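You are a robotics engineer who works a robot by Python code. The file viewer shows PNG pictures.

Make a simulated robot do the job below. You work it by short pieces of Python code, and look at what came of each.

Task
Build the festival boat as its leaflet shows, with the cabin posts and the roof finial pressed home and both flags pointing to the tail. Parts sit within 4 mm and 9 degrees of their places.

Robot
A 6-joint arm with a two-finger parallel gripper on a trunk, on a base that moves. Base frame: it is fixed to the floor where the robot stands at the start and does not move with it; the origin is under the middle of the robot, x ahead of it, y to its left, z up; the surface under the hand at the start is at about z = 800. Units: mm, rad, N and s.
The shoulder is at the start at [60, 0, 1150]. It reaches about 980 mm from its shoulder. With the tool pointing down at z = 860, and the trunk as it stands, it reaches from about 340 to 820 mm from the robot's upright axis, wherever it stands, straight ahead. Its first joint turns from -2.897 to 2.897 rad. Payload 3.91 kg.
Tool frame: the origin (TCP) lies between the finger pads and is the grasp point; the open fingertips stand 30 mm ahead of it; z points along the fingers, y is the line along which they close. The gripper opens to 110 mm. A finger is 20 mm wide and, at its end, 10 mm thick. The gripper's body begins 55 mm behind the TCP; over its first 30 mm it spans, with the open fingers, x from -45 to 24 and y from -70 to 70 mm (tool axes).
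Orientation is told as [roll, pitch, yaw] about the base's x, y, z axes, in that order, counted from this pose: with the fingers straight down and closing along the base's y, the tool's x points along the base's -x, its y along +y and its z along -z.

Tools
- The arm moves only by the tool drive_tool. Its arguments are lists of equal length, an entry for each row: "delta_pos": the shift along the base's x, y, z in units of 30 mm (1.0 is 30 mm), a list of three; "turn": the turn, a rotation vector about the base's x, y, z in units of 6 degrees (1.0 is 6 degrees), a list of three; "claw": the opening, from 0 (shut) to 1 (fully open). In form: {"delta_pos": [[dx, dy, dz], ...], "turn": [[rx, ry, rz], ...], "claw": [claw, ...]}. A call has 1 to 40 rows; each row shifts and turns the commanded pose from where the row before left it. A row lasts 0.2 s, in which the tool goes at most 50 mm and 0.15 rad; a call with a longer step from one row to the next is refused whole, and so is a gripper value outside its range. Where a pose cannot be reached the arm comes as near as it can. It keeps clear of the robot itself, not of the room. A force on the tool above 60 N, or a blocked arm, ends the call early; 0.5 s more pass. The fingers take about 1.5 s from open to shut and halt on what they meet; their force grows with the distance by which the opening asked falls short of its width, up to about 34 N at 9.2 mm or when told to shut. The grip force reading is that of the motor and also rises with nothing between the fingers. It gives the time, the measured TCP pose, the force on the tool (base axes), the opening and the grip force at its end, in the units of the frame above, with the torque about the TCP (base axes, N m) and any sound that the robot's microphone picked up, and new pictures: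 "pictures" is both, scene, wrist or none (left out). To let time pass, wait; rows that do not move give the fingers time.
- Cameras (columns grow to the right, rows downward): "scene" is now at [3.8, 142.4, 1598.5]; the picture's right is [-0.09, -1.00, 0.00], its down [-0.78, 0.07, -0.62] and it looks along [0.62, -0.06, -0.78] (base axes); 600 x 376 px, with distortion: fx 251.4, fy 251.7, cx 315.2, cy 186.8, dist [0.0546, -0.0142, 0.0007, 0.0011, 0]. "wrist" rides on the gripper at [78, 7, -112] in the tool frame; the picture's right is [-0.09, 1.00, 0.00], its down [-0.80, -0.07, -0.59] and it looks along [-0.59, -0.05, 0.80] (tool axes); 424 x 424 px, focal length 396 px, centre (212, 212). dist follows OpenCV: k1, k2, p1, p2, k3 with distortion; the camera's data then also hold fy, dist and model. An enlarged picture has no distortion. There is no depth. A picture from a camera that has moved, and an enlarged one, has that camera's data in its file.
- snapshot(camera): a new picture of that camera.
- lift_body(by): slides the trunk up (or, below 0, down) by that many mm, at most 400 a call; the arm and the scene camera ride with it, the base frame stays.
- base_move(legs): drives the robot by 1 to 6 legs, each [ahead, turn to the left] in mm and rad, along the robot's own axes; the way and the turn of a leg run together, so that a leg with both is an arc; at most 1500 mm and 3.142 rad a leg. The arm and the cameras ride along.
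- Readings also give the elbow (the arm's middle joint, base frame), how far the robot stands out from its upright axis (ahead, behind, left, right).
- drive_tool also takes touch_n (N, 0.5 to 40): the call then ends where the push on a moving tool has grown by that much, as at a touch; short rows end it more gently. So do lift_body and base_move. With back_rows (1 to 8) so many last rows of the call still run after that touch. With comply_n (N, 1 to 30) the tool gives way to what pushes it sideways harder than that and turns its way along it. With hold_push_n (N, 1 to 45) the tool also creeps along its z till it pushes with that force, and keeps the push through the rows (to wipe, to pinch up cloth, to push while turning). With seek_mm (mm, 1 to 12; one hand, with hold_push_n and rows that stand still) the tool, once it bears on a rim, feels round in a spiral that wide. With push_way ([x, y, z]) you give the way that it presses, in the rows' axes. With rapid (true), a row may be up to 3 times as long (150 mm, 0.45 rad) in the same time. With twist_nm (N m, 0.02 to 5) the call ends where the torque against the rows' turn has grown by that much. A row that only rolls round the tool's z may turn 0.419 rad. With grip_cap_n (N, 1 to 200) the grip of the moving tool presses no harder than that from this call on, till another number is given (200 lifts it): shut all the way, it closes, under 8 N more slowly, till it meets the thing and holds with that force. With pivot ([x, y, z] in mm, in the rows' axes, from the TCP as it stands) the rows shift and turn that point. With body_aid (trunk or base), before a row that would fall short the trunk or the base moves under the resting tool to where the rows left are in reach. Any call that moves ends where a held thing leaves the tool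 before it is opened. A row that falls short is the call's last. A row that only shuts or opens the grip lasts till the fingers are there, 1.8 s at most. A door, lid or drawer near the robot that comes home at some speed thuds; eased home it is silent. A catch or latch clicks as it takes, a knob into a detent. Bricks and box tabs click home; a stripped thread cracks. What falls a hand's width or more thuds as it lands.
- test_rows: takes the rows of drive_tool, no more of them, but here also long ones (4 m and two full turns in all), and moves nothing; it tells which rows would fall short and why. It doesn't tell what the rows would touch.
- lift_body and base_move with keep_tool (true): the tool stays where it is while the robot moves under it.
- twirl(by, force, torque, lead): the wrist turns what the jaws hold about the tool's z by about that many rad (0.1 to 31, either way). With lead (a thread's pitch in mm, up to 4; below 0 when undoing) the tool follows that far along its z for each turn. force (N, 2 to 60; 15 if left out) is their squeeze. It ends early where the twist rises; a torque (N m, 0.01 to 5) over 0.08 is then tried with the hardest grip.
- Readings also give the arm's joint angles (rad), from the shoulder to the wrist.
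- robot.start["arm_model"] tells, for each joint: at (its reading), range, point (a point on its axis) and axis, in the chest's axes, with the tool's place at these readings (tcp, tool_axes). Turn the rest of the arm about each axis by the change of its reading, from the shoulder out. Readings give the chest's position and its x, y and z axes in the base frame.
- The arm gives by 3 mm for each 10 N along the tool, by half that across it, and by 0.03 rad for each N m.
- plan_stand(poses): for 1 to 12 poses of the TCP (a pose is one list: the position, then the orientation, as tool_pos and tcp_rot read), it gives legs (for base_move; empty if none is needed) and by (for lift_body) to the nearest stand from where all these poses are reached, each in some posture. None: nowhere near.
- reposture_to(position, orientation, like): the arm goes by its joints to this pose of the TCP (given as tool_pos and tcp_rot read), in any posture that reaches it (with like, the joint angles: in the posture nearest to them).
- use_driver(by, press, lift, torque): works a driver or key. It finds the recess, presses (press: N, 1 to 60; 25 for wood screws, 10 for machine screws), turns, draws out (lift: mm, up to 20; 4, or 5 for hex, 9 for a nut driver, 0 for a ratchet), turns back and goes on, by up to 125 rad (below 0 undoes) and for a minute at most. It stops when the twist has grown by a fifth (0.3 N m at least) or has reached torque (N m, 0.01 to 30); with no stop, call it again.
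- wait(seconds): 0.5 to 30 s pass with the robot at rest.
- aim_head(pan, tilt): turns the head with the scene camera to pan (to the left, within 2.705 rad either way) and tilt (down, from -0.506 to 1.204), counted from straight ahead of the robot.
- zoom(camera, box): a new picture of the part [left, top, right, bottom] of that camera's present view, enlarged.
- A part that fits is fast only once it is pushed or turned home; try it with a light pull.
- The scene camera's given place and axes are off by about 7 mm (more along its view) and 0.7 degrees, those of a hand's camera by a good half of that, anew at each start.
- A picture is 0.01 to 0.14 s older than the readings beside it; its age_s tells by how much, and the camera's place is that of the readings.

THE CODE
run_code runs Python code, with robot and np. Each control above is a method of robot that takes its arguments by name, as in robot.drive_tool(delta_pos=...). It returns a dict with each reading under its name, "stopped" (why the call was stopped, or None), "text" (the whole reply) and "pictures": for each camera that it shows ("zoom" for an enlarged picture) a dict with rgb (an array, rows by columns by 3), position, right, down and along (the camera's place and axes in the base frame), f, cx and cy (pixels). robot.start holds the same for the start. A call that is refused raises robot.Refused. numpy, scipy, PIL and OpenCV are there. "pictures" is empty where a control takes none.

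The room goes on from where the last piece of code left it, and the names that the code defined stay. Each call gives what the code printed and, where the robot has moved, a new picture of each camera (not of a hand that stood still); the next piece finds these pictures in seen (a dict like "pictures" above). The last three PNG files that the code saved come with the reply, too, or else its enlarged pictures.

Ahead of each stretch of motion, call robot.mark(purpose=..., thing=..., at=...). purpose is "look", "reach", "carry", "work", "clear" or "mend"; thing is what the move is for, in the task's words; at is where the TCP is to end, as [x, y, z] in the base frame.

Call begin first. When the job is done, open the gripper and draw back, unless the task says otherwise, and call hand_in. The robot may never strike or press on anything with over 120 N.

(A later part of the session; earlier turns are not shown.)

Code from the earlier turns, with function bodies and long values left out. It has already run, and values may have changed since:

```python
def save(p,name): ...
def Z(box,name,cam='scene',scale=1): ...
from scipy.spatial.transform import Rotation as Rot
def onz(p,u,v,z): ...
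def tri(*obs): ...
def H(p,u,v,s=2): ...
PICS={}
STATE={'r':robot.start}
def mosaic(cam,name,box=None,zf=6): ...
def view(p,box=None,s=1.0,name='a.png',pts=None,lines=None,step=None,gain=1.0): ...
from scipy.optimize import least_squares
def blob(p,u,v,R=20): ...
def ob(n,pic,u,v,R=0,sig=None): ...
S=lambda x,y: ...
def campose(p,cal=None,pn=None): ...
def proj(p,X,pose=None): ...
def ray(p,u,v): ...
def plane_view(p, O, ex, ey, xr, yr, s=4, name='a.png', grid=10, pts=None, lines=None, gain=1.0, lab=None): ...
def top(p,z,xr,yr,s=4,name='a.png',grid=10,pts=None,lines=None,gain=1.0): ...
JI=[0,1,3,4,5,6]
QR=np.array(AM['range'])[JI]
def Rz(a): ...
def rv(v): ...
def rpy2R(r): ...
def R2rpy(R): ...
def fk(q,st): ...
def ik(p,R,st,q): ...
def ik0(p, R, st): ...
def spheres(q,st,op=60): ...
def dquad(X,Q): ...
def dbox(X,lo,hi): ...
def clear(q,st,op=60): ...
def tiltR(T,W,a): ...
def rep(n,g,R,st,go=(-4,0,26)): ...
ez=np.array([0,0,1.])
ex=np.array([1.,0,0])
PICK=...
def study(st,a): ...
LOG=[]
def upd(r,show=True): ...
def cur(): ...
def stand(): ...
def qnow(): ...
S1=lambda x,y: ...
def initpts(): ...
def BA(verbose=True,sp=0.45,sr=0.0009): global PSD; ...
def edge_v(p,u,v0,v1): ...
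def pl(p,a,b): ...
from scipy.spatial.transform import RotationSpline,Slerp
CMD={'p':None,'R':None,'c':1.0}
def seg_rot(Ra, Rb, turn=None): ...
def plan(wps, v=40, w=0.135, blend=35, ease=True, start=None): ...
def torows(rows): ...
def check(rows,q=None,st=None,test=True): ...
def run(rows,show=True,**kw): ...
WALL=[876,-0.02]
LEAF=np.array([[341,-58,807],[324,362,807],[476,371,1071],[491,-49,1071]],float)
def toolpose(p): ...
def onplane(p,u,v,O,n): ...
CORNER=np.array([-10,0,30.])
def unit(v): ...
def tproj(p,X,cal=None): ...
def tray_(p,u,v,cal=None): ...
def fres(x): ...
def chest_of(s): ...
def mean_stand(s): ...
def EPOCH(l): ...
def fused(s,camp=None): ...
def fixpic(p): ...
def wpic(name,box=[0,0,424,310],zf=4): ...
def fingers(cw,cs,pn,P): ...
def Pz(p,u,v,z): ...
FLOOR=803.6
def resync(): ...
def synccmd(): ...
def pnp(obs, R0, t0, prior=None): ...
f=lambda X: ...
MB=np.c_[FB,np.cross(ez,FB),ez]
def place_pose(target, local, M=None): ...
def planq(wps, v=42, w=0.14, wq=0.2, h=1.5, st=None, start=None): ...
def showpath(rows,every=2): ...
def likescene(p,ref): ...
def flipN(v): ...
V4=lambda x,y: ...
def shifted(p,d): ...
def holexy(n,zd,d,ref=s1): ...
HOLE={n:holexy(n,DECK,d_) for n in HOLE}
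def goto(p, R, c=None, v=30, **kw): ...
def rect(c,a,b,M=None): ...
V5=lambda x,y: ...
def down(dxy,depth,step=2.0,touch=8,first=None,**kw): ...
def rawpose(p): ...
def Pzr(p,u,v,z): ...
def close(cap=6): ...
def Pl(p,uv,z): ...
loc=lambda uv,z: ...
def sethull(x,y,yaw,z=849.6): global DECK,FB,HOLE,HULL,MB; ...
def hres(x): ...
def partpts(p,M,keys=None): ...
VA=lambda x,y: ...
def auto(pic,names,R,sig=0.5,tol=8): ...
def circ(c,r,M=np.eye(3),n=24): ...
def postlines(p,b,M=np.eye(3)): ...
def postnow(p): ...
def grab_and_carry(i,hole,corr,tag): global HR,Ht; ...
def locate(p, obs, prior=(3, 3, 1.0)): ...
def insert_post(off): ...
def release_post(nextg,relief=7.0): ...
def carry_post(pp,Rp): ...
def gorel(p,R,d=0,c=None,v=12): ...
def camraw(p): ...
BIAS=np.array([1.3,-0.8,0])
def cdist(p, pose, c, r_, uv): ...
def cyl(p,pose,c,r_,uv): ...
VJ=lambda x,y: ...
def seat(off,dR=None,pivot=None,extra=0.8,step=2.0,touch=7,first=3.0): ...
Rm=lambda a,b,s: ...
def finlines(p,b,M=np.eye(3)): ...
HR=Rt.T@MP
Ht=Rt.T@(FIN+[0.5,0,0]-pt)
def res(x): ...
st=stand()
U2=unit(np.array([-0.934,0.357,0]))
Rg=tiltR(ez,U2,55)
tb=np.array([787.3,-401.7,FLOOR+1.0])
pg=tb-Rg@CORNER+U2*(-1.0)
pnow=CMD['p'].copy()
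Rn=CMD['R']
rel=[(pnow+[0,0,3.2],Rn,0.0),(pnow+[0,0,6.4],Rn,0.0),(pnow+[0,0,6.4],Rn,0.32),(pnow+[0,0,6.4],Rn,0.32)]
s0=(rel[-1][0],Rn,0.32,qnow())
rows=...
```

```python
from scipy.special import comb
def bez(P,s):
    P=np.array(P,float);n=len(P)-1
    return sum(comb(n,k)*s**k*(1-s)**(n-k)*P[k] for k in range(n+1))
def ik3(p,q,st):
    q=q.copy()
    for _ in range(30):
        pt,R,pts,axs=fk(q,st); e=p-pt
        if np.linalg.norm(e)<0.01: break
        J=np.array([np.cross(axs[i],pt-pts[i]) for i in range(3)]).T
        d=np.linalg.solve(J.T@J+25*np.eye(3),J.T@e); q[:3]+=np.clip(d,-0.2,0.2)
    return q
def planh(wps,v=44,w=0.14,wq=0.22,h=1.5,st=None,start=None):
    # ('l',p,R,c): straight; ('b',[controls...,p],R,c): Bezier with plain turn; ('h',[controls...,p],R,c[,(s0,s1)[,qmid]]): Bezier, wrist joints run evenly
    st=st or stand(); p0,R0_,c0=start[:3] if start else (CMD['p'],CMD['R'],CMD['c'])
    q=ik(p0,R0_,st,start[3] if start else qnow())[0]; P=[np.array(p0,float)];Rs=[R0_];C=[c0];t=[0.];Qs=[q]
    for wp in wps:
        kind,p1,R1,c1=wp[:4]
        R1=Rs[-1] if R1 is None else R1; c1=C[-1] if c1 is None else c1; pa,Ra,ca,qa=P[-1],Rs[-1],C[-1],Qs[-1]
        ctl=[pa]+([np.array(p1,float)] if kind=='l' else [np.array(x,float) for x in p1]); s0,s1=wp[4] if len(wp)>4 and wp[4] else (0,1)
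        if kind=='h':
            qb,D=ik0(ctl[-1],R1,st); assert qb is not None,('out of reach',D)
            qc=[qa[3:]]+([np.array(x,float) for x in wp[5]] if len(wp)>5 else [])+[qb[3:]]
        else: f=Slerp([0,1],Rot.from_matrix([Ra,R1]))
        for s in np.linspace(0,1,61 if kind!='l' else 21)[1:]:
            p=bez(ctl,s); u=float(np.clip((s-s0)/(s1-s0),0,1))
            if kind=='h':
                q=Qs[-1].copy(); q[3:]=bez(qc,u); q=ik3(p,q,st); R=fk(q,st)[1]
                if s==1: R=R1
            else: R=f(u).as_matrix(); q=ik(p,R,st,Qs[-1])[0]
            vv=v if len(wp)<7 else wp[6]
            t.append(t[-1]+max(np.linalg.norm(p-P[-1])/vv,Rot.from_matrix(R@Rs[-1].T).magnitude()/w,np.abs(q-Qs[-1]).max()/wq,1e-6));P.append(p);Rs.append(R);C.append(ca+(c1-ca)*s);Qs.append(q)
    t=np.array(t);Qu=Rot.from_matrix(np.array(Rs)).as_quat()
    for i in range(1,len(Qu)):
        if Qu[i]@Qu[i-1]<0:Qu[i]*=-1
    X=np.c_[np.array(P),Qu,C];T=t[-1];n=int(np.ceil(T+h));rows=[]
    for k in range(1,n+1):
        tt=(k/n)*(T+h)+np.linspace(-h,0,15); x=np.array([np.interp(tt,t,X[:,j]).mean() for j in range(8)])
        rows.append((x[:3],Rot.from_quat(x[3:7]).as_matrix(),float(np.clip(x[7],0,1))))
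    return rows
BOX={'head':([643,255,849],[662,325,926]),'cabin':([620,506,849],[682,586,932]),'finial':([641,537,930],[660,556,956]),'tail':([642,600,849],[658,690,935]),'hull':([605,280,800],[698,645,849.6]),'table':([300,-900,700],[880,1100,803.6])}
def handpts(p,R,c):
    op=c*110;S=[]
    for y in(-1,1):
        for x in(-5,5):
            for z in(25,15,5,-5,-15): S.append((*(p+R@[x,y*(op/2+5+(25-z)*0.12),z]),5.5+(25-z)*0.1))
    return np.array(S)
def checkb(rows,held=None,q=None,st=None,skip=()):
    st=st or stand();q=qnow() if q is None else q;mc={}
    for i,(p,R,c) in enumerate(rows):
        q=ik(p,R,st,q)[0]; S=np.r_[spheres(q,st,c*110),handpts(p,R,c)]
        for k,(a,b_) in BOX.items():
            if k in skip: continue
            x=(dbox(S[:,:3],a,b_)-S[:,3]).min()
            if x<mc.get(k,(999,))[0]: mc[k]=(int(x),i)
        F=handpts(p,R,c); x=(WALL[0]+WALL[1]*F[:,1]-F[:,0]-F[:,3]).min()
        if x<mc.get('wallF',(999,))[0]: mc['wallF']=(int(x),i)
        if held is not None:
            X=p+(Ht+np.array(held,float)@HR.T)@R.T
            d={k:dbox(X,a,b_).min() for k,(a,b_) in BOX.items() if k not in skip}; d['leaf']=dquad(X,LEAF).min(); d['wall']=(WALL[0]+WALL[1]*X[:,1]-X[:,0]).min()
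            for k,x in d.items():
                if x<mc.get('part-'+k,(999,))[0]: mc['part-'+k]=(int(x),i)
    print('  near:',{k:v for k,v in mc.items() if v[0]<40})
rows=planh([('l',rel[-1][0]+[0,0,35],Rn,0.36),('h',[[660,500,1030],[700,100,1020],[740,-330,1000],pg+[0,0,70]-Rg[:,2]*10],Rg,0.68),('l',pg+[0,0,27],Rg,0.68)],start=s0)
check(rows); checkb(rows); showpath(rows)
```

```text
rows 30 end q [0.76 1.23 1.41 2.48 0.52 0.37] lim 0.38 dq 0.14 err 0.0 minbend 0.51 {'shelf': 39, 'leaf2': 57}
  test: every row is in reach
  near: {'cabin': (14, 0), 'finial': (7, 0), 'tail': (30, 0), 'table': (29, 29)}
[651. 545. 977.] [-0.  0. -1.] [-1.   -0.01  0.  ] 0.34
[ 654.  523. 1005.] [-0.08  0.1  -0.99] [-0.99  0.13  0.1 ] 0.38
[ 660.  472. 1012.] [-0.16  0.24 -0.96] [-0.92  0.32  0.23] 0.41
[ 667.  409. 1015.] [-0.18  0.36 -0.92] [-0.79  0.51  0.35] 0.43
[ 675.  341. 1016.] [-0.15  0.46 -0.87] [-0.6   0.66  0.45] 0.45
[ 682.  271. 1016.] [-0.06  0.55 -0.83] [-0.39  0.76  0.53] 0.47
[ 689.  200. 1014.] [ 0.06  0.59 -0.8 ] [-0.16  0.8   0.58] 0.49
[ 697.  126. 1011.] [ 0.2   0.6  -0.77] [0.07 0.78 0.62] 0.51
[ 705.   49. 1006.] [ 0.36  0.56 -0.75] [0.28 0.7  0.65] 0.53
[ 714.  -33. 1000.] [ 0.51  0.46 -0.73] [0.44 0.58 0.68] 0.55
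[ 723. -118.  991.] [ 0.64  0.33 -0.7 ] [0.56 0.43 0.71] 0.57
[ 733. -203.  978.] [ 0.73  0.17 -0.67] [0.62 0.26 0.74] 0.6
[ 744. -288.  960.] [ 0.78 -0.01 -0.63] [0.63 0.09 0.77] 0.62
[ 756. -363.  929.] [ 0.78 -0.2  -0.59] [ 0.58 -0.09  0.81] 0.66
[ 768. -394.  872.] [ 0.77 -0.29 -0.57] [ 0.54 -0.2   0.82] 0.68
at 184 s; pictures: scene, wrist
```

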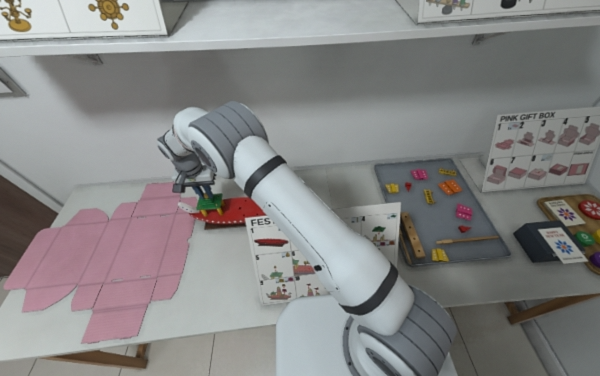

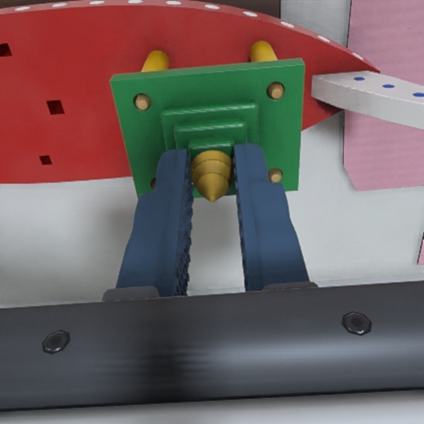

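```python
robot.mark(purpose='clear',thing='roof finial',at=[651,545,1000])
run(rel+rows[:3],show=False)
robot.mark(purpose='reach',thing='first rail',at=[float(x) for x in pg])
r=run(rows[3:])
w=wpic('r2a',[0,0,424,310],4); sO=mosaic('scene','sO',[170,165,290,235]); likescene(sO,PICS['sD'])
view(w,None,1.0,'a.png'); view(sO,None,2.0,'b.png',gain=1.2)
```

```text
t=193.2 stop: None | p [ 771.2 -394.5  856.8] rpy [-0.001, 0.957, 2.777] F [-0.6, 1.1, -0.5] M [0.0, -0.01, -0.01] open 80.2 gf 0.1
    joints allow a turn about the tool's z of: [2.618, -3.316]
   err p [ 0.56  0.83 -0.2 ] rot mrad [1.58 2.53 1.32] q [0.76 1.23 1.41 2.48 0.52 0.37]
at 193 s; pictures: scene, wrist, a.png, b.png
```

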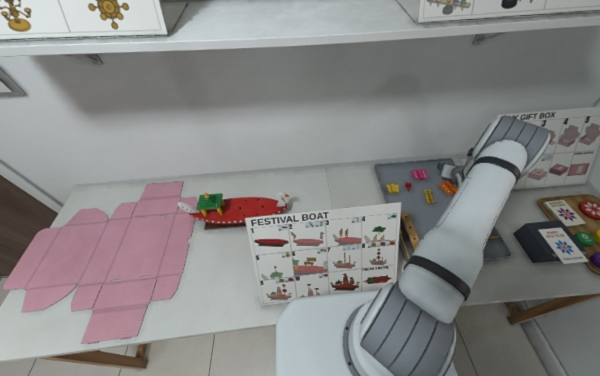

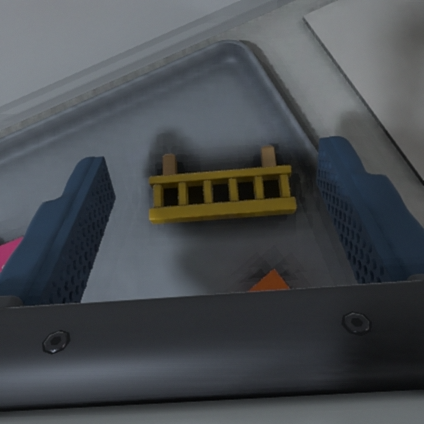

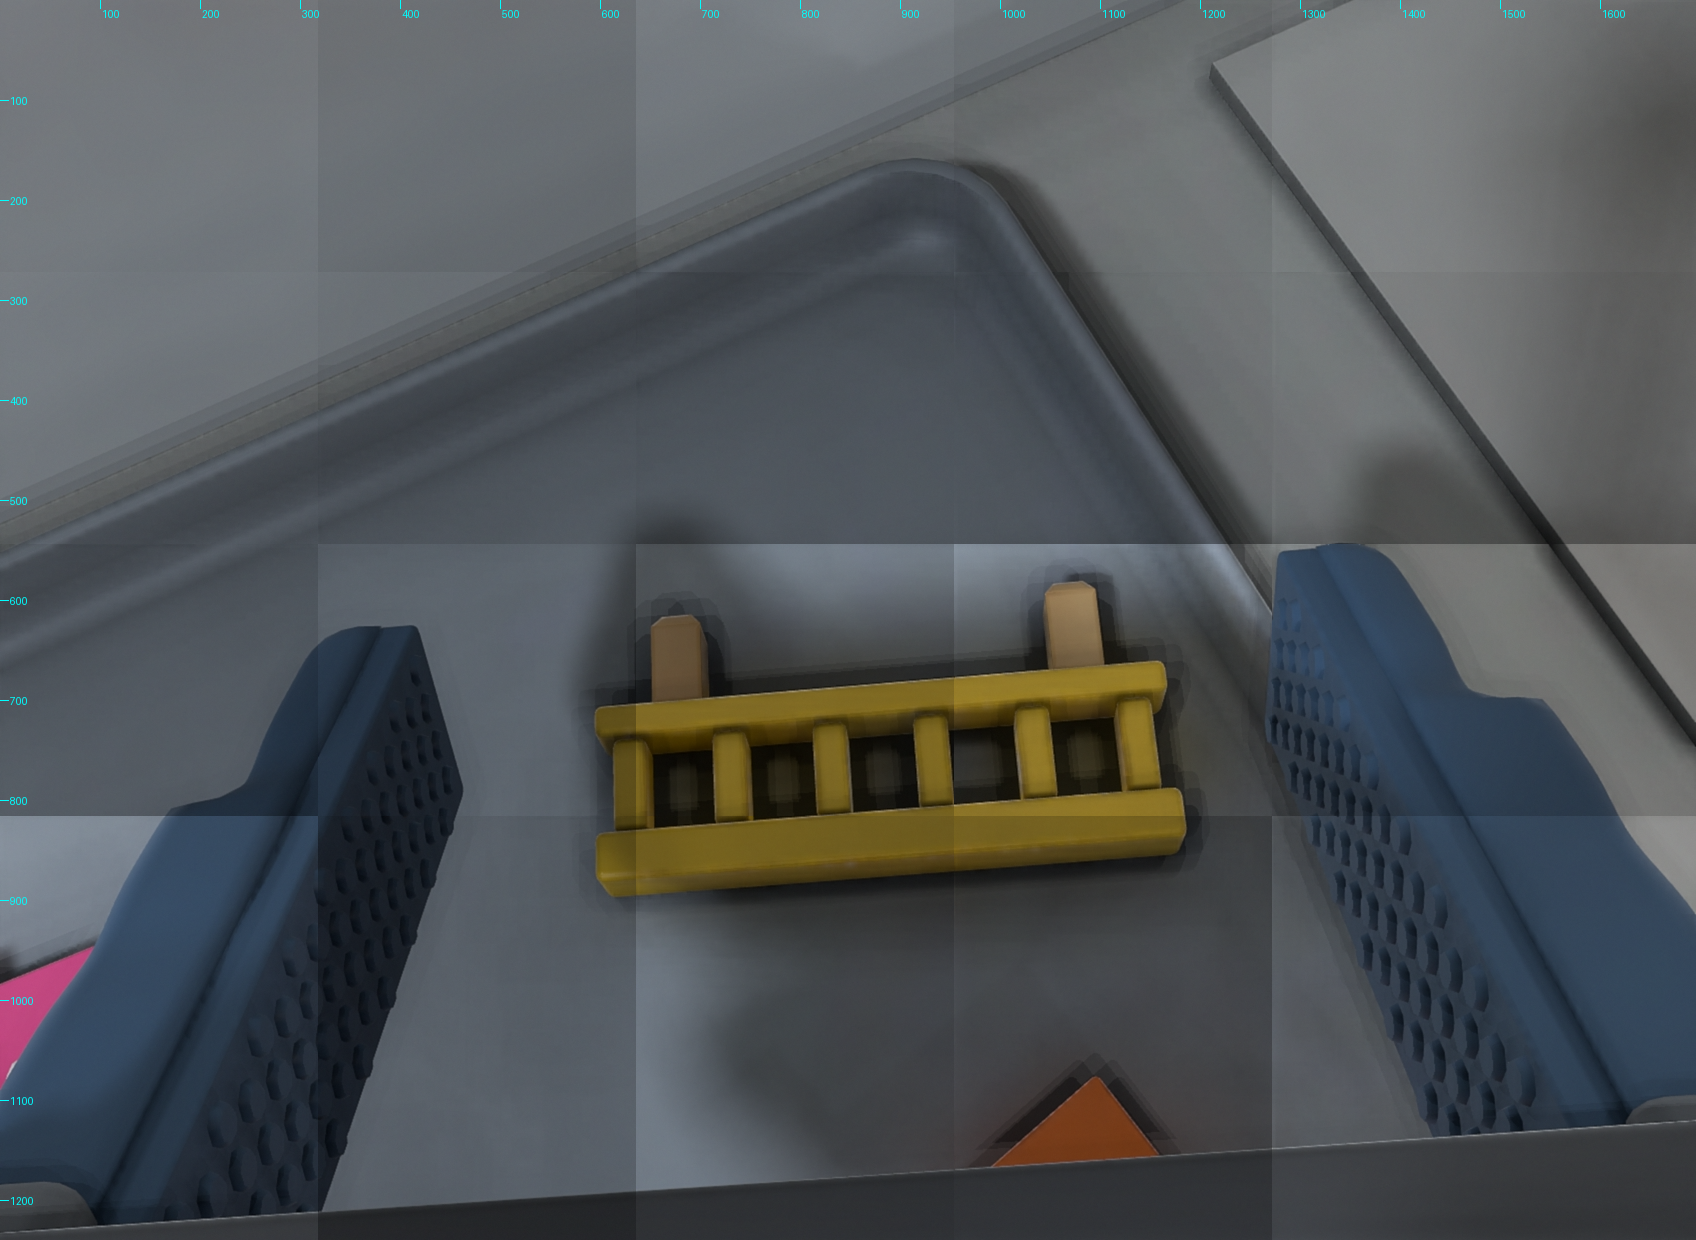

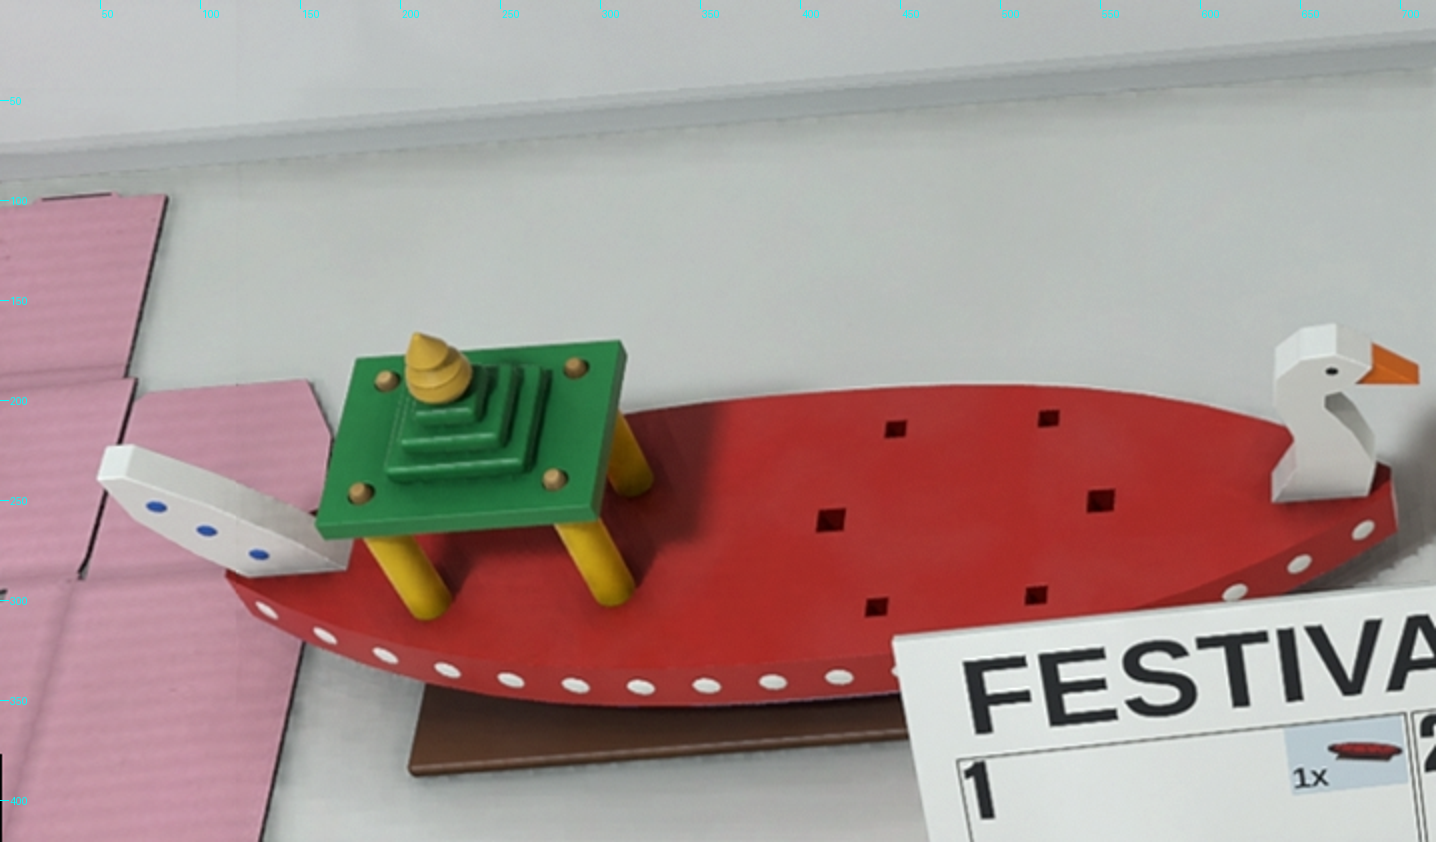

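```python
print([ (round(l['time_s']),l['opening']) for l in LOG[-30:]])
w=PICS['r2a']
top(w,811.6,(760,835),(-465,-360),12,'a.png',grid=10,gain=1.6)
for uv in [(595,707),(1165,660),(596,880),(1186,830)]: print(Pzr(w,*uv,811.6))
print('rim',Pzr(w,1272,608,816.6),Pzr(w,1240,612,816.6),Pzr(w,1050,270,816.6),Pzr(w,1025,275,816.6))
print(fused(STATE['r']))
```

```text
[(106, 27.3), (108, 11.0), (113, 11.0), (116, 11.0), (117, 28.0), (122, 28.0), (124, 10.8), (129, 10.8), (132, 10.8), (134, 27.9), (139, 27.9), (140, 10.9), (145, 10.9), (149, 10.9), (150, 27.9), (155, 74.7), (156, 74.7), (158, 59.3), (158, 58.8), (163, 58.8), (165, 58.8), (166, 72.8), (172, 33.6), (173, 33.6), (174, 17.4), (175, 16.4), (181, 16.4), (184, 16.4), (187, 42.1), (193, 80.2)]
[ 816.46 -378.02  811.6 ]
[ 792.54 -440.91  811.6 ]
[ 796.29 -370.34  811.6 ]
[ 772.94 -433.25  811.6 ]
rim [ 791.18 -453.12  816.6 ] [ 792.32 -449.66  816.6 ] [ 844.1  -451.37  816.6 ] [ 844.85 -448.29  816.6 ]
(array([ 771.28, -394.7 ,  857.59]), array([[ 0.54, -0.36,  0.76],
       [-0.21, -0.93, -0.29],
       [ 0.82, -0.  , -0.58]]))
at 193 s; pictures: a.png
```

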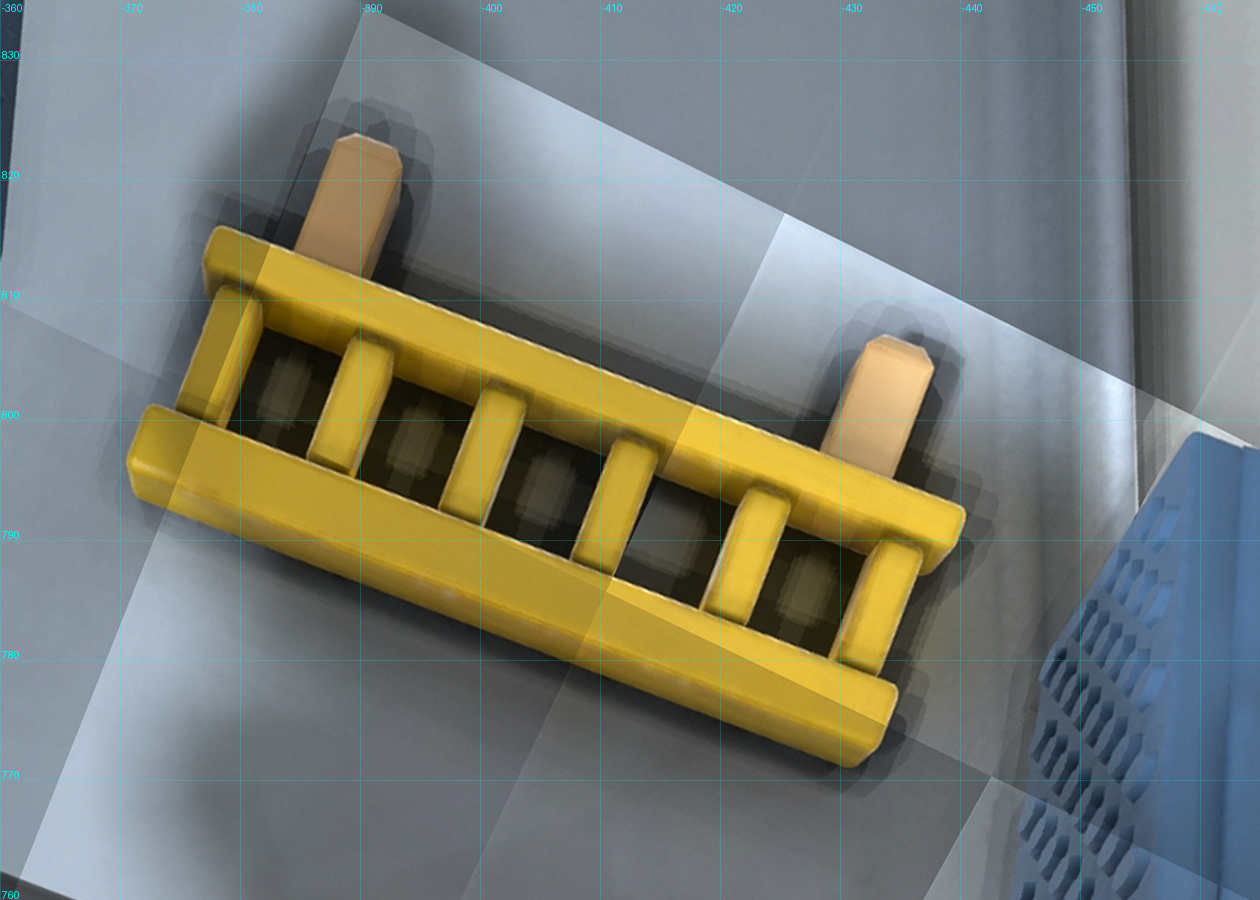

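```python
al=unit(np.array([23.6,62.9,0])); U2=np.array([-al[1],al[0],0]); Rg=tiltR(ez,U2,55)
topmid=np.array([784.6,-401.8,0]); tb=topmid-3*U2+[0,0,FLOOR+1.2]+al*0.8
pg=tb-Rg@CORNER
resync(); c=0.665
r=run([(pg+[0,0,z],Rg,c) for z in (22,17,14,14)])
if abs(r['opening']-73.2)<1.5:
    d=fused(r)[0]-(pg+[0,0,14]); print(d)
    r=run([(pg+[0,0,z]-0.6*d,Rg,c) for z in (10,6.5,3.5,1.5,0)],touch_n=6)
    print(fused(r)[0]-pg)
w=wpic('r2b',[40,80,400,260],5); view(w,None,1.0,'a.png',gain=1.4)
```

```text
t=194.1 stop: None | p [ 771.4 -396.8  844.1] rpy [-0.006, 0.964, 2.779] F [0.0, 0.0, 0.2] M [-0.03, 0.0, -0.01] open 73.1 gf 0.1
    joints allow a turn about the tool's z of: [2.618, -3.316]
   err p [ 1.35 -1.31 -0.1 ] rot mrad [ 1.77 -5.02  1.27] q [0.77 1.26 1.39 2.47 0.53 0.37]
[ 0.48 -1.38  0.69]
t=195.5 stop: None | p [ 768.1 -396.2  830.8] rpy [-0.006, 0.964, 2.777] F [-0.2, -0.2, 0.8] M [0.04, -0.02, -0.01] open 73.1 gf 0.0
    joints allow a turn about the tool's z of: [2.618, -3.316]
   err p [-1.66 -1.54  1.02] rot mrad [ 1.77 -5.02 -0.73] q [0.77 1.29 1.37 2.48 0.55 0.35]
[-1.25 -0.74  0.52]
at 196 s; pictures: scene, wrist, a.png
```

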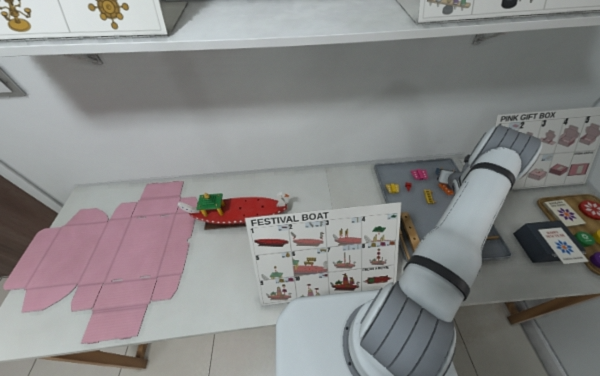

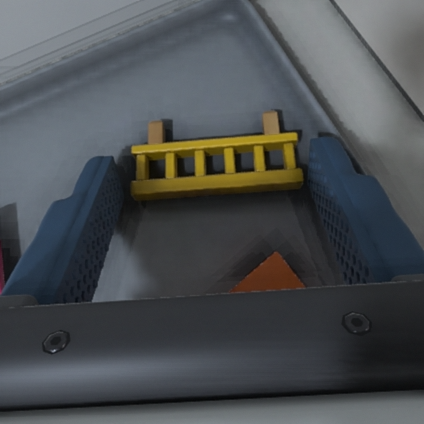

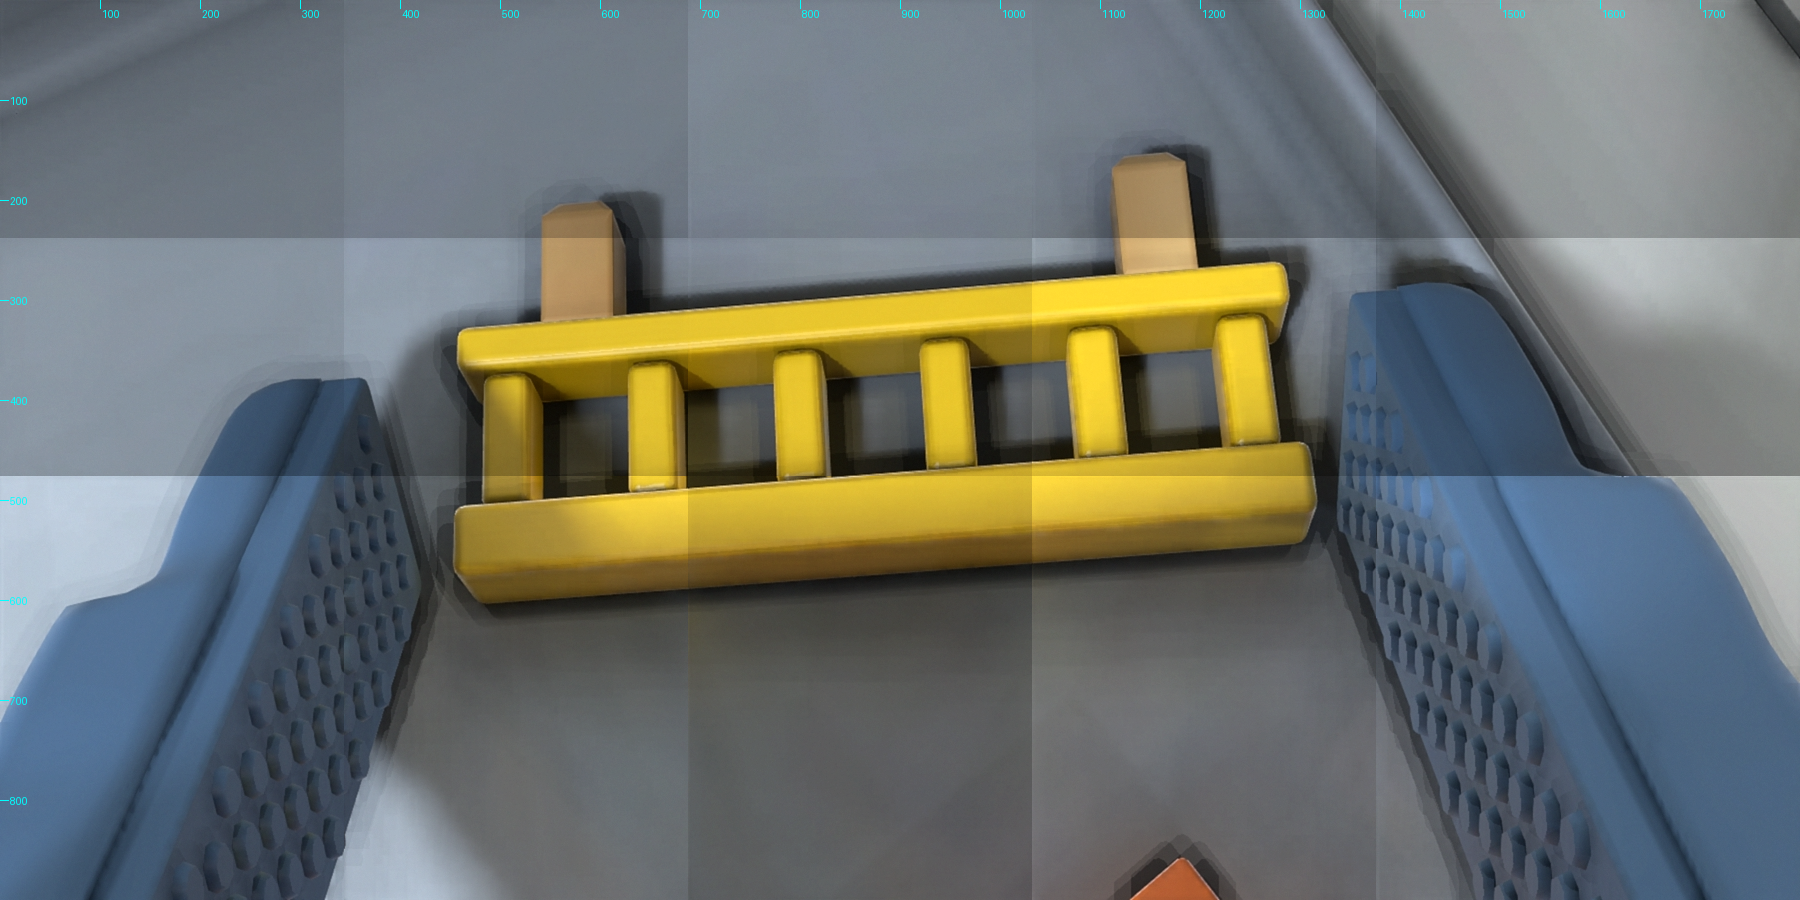

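```python
pc=CMD['p']-U2*1.7+[0,0,-0.4]
r=run([(pc,Rg,0.63)],show=False)
r=close(6)
w=wpic('r2c',[40,80,400,260],5); view(w,None,1.0,'a.png',gain=1.4)
```

```text
t=198.1 stop: None | p [ 769.6 -395.9  830.9] rpy [-0.006, 0.962, 2.779] F [0.6, -0.4, -0.1] M [0.01, -0.01, -0.01] open 66.9 gf 31.6
    mean force: [0.01, 0.38, -0.12] / joints allow a turn about the tool's z of: [2.618, -3.316]
   err p [-1.76 -0.65  1.52] rot mrad [ 2.48 -3.15  1.27] q [0.77 1.29 1.36 2.48 0.54 0.36]
at 198 s; pictures: scene, wrist, a.png
```

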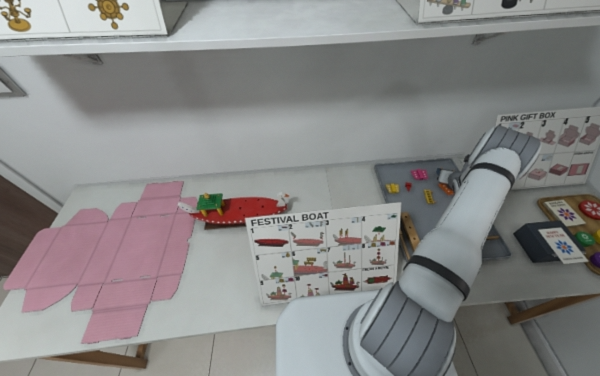

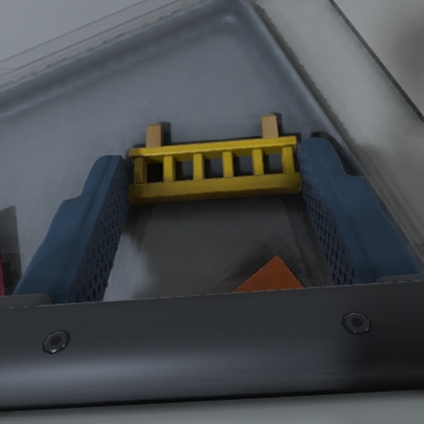

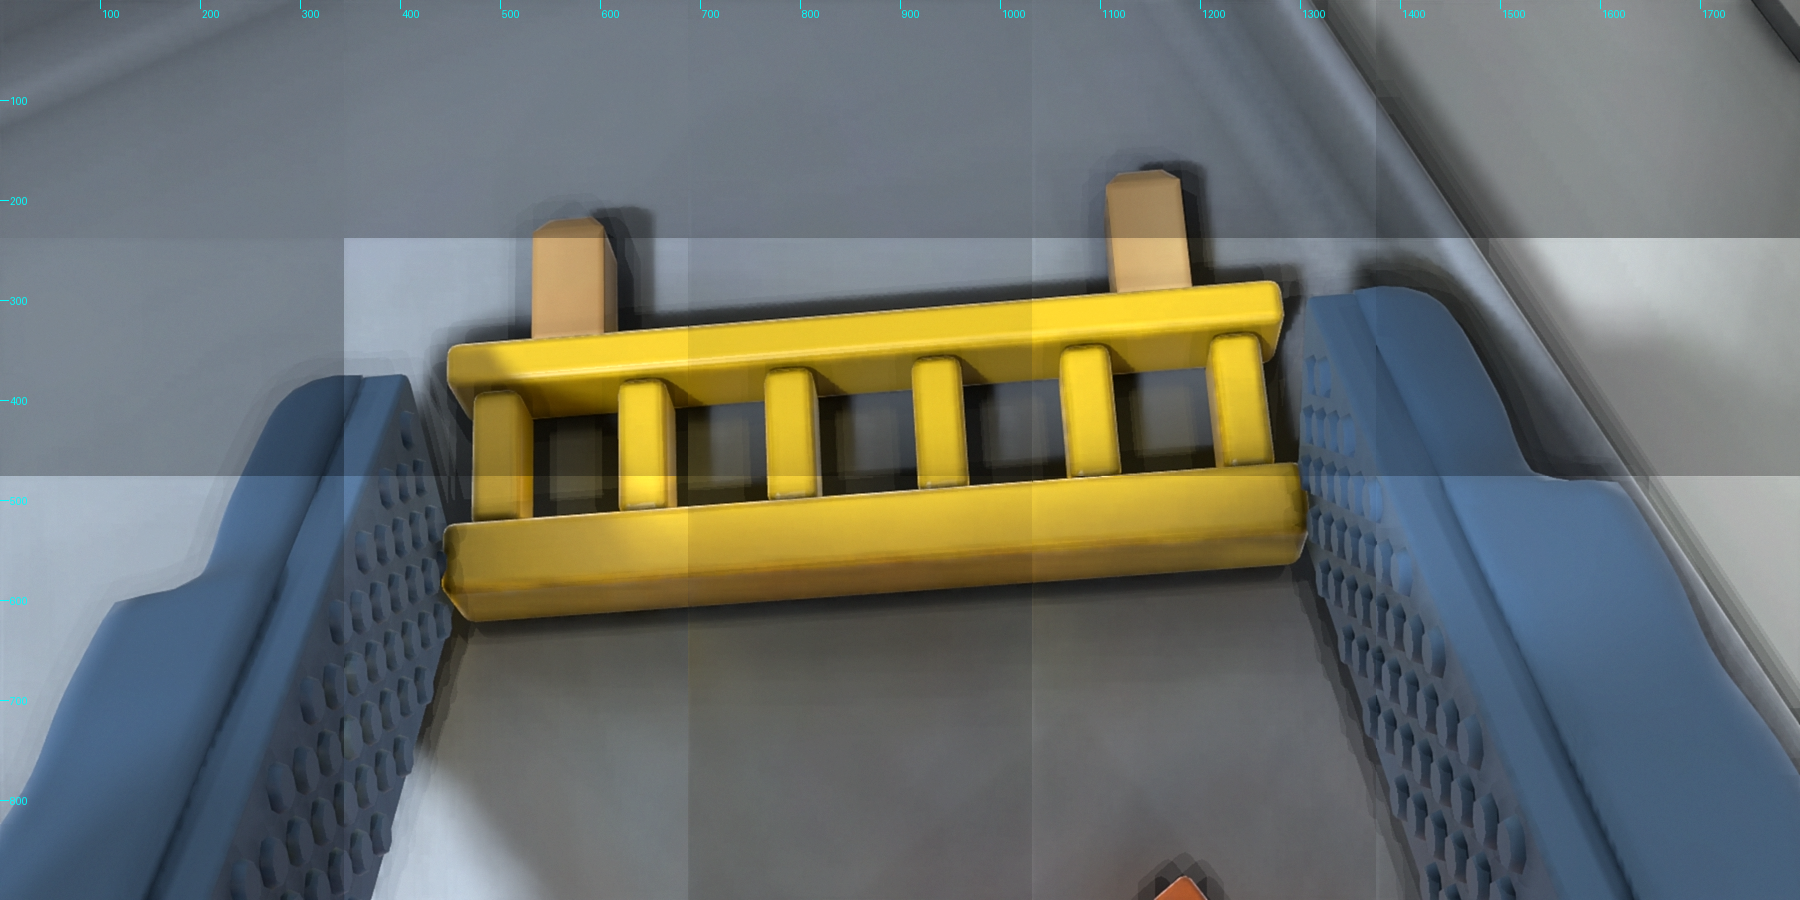

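```python
def boxlines(lo,hi):
    c=np.array([[x,y,z] for x in(lo[0],hi[0]) for y in (lo[1],hi[1]) for z in (lo[2],hi[2])],float)
    return [c[[0,1,3,2,0]],c[[4,5,7,6,4]],c[[0,4]],c[[1,5]],c[[2,6]],c[[3,7]]]
RAIL=boxlines([-34,-4,0],[34,4,4])+boxlines([-34,-4,16],[34,4,22])+boxlines([-27,-3,-10.3],[-21,3,0])+boxlines([21,-3,-10.3],[27,3,0])
def flatfit(w,obs,O0,U0,zsd=0.6):
    pose=rawpose(w); a0=np.arctan2(U0[1],U0[0])
    def mk(x):
        U=np.array([np.cos(a0+x[3]/100),np.sin(a0+x[3]/100),0]); return np.array(O0,float)+x[:3],np.c_[np.cross(ez,U),ez,U]
    def res(x):
        O,Mp=mk(x); return np.r_[np.concatenate([(proj(w,O+Mp@np.array(X,float),pose)[0]-uv)/2 for X,uv in obs]),x[2]/zsd]
    s=least_squares(res,np.zeros(4)); print('flatfit',s.x,'res px',(2*s.fun[:-1]).round(1)); return mk(s.x)
def sethand(w,O,Mp):
    global HR,Ht
    pt,Rt=w['tool']; HR=Rt.T@Mp; Ht=Rt.T@(O-pt); print('Ht',Ht); print(HR)
def over(w,model,O,Mp,pose=None): return [proj(w,O+L@Mp.T,pose or rawpose(w)) for L in model]
print(np.cross(ez,U2))
obs=[((27,3,-10.3),(1180,180)),((21,3,-10.3),(1106,186)),((-21,3,-10.3),(604,229)),((-27,3,-10.3),(533,234)),((34,4,0),(1279,280)),((-34,4,0),(447,346)),((-34,-4,22),(466,624)),((34,-4,22),(1299,565)),((-34,4,16),(443,525)),((34,4,16),(1300,461))]
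O,Mp=flatfit(w,obs,[805,-409,FLOOR+4],U2); print(O,Mp)
sethand(w,O,Mp)
view(w,[400,130,1400,680],1.8,'a.png',lines=over(w,RAIL,O,Mp),gain=1.3)
```

```text
[-0.35 -0.94  0.  ]
flatfit [-0.12  0.11 -0.73 -0.66] res px [-2.2  1.  -0.9  1.   0.3 -0.8  0.9 -0.   0.  -2.2 -0.7 -2.2  1.1  3.6 -0.6  3.5 -0.9 -2.1  2.9 -1.9]
[ 804.88 -408.89  806.87] [[-0.36  0.   -0.93]
 [-0.93  0.    0.36]
 [ 0.    1.    0.  ]]
Ht [ 2.5   0.21 43.6 ]
[[-0.    0.82 -0.57]
 [ 1.   -0.   -0.01]
 [-0.01 -0.57 -0.82]]
at 198 s; pictures: a.png
```

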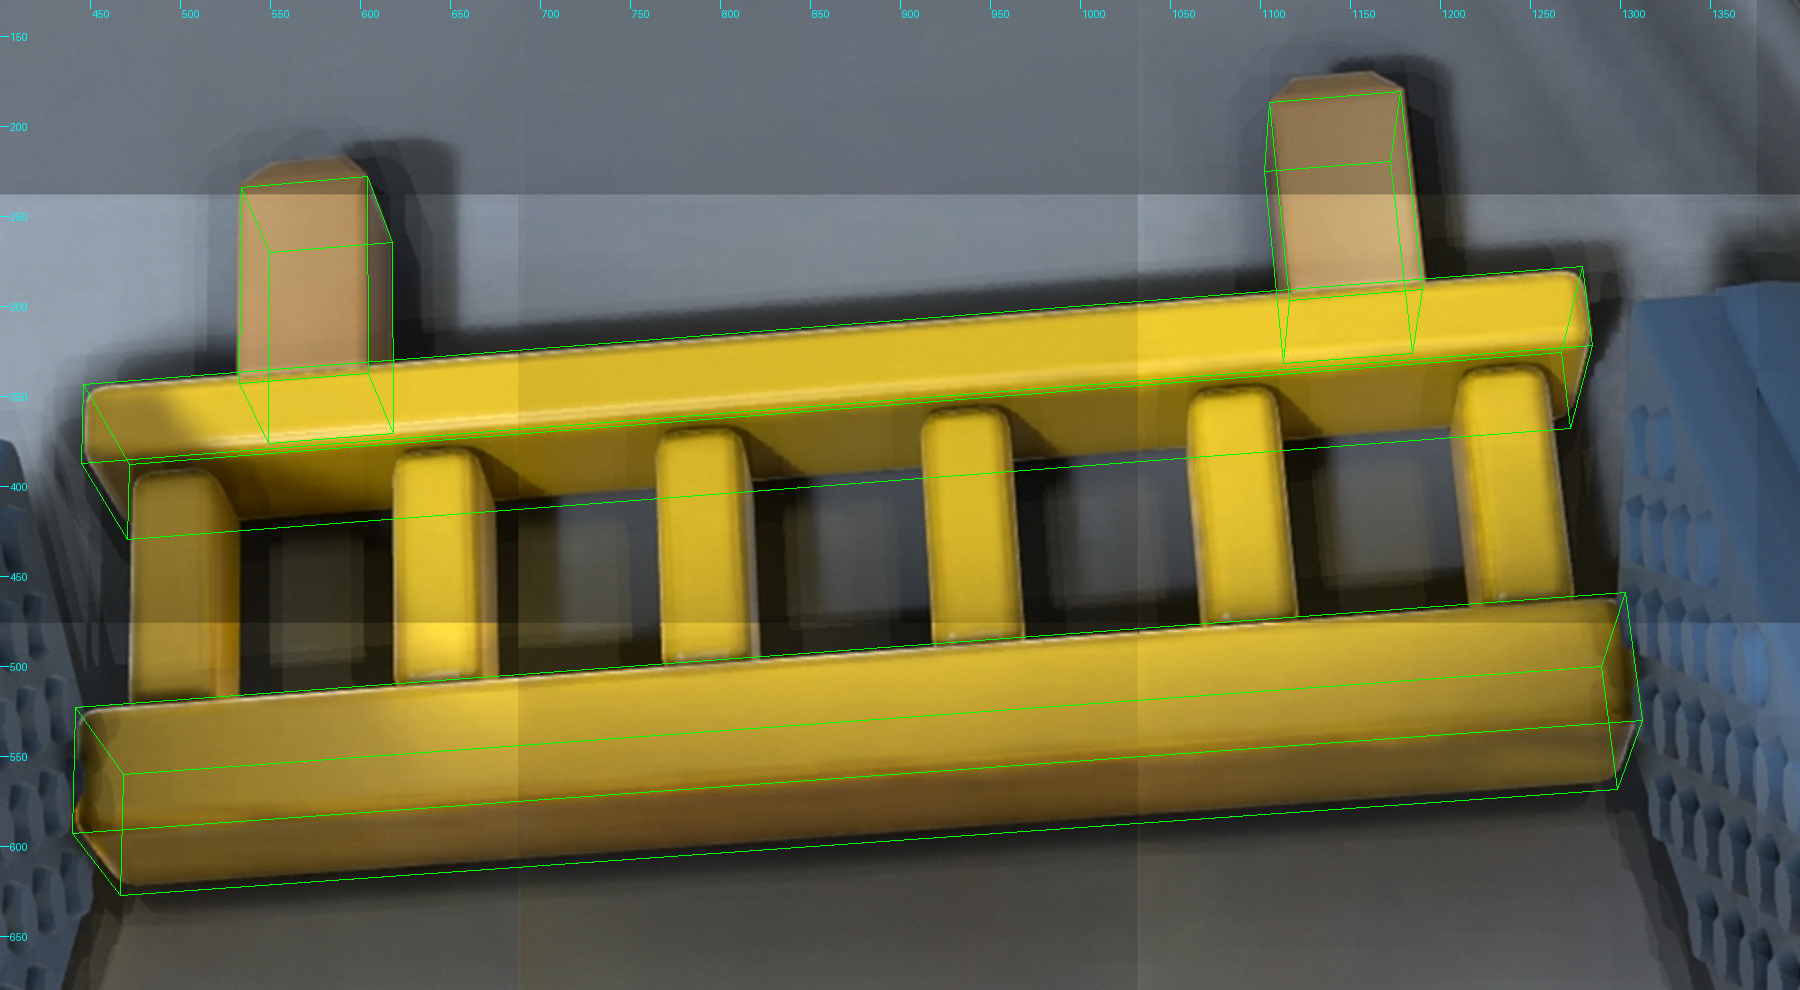

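```python
MN=MB@np.diag([-1,-1,1.0])
tgt=(HOLE['hr1']+HOLE['hr2'])/2
ph,Rh=place_pose(tgt+[0,0,20]+BIAS*0.5,[0,0,0],MN)
resync(); p_=CMD['p']
heldR=[(a,t,u) for a in(-34,0,34) for t in(-4,4) for u in(-12,22)]
rows=planh([('l',p_+[-3,1,30],None,0.0,None,None,20),('h',[p_+[-20,10,170],[690,0,1030],[680,380,1040],ph+[0,0,45]],Rh,0.0,(0.05,0.97)),('l',ph,Rh,0.0,None,None,22)])
check(rows); checkb(rows,heldR); showpath(rows)
```

```text
rows 33 end q [-0.73  0.89  1.87 -1.79  0.41  2.45] lim 0.38 dq 0.21 err 0.0 minbend 0.40 {'leaf': 29, 'shelf': 49, 'leaf2': 60}
  test: every row is in reach
  near: {'head': (36, 32), 'cabin': (26, 32), 'hull': (28, 32), 'table': (8, 0), 'part-head': (17, 26), 'part-hull': (7, 32), 'part-table': (5, 0)}
[ 769. -396.  837.] [ 0.77 -0.29 -0.57] [ 0.53 -0.2   0.82] 0.0
[ 763. -386.  885.] [ 0.77 -0.26 -0.58] [ 0.55 -0.18  0.82] 0.0
[ 752. -344.  929.] [ 0.76 -0.1  -0.64] [ 0.64 -0.03  0.77] 0.0
[ 741. -282.  959.] [ 0.69  0.05 -0.73] [0.71 0.16 0.68] 0.0
[ 731. -213.  979.] [ 0.57  0.16 -0.81] [0.72 0.37 0.58] 0.0
[ 722. -142.  993.] [ 0.44  0.21 -0.87] [0.66 0.58 0.47] 0.0
[ 714.  -73. 1002.] [ 0.32  0.21 -0.93] [0.53 0.77 0.36] 0.0
[ 706.   -7. 1009.] [ 0.22  0.17 -0.96] [0.34 0.91 0.24] 0.0
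[ 700.   57. 1013.] [ 0.16  0.1  -0.98] [0.11 0.99 0.12] 0.0
[ 694.  119. 1014.] [ 0.15  0.02 -0.99] [-0.14  0.99 -0.  ] 0.0
[ 688.  180. 1014.] [ 0.19 -0.06 -0.98] [-0.37  0.92 -0.12] 0.0
[ 683.  239. 1010.] [ 0.26 -0.11 -0.96] [-0.58  0.78 -0.24] 0.0
[ 678.  297. 1004.] [ 0.36 -0.13 -0.93] [-0.72  0.59 -0.36] 0.0
[673. 350. 993.] [ 0.46 -0.1  -0.88] [-0.81  0.36 -0.46] 0.0
[667. 394. 974.] [ 0.55 -0.04 -0.84] [-0.83  0.12 -0.55] 0.0
[663. 415. 934.] [ 0.57 -0.   -0.82] [-0.82 -0.01 -0.57] 0.0
[663. 415. 907.] [ 0.57 -0.   -0.82] [-0.82 -0.01 -0.57] 0.0
at 198 s; pictures: scene, wrist
```

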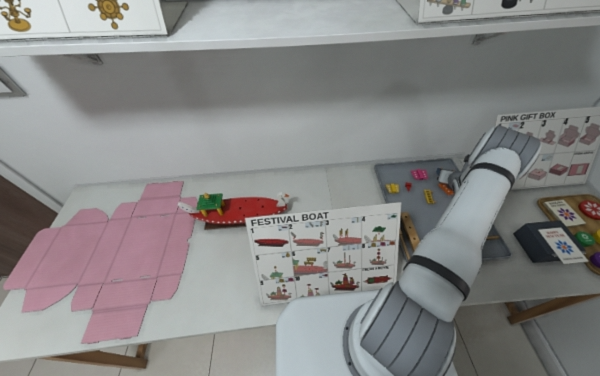

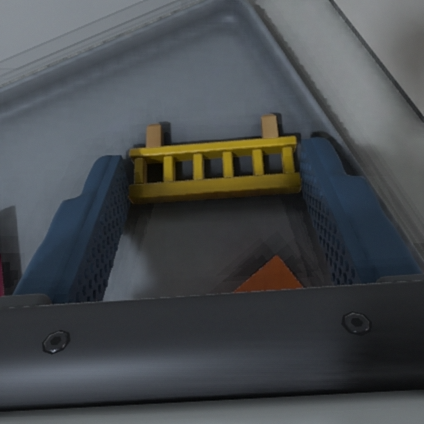

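```python
view(PICS['w6'],None,0.6,'a.png'); view(PICS['s9'],None,1.0,'b.png'); print(LEAF)
```

```text
[[ 341.  -58.  807.]
 [ 324.  362.  807.]
 [ 476.  371. 1071.]
 [ 491.  -49. 1071.]]
at 198 s; pictures: a.png, b.png
```

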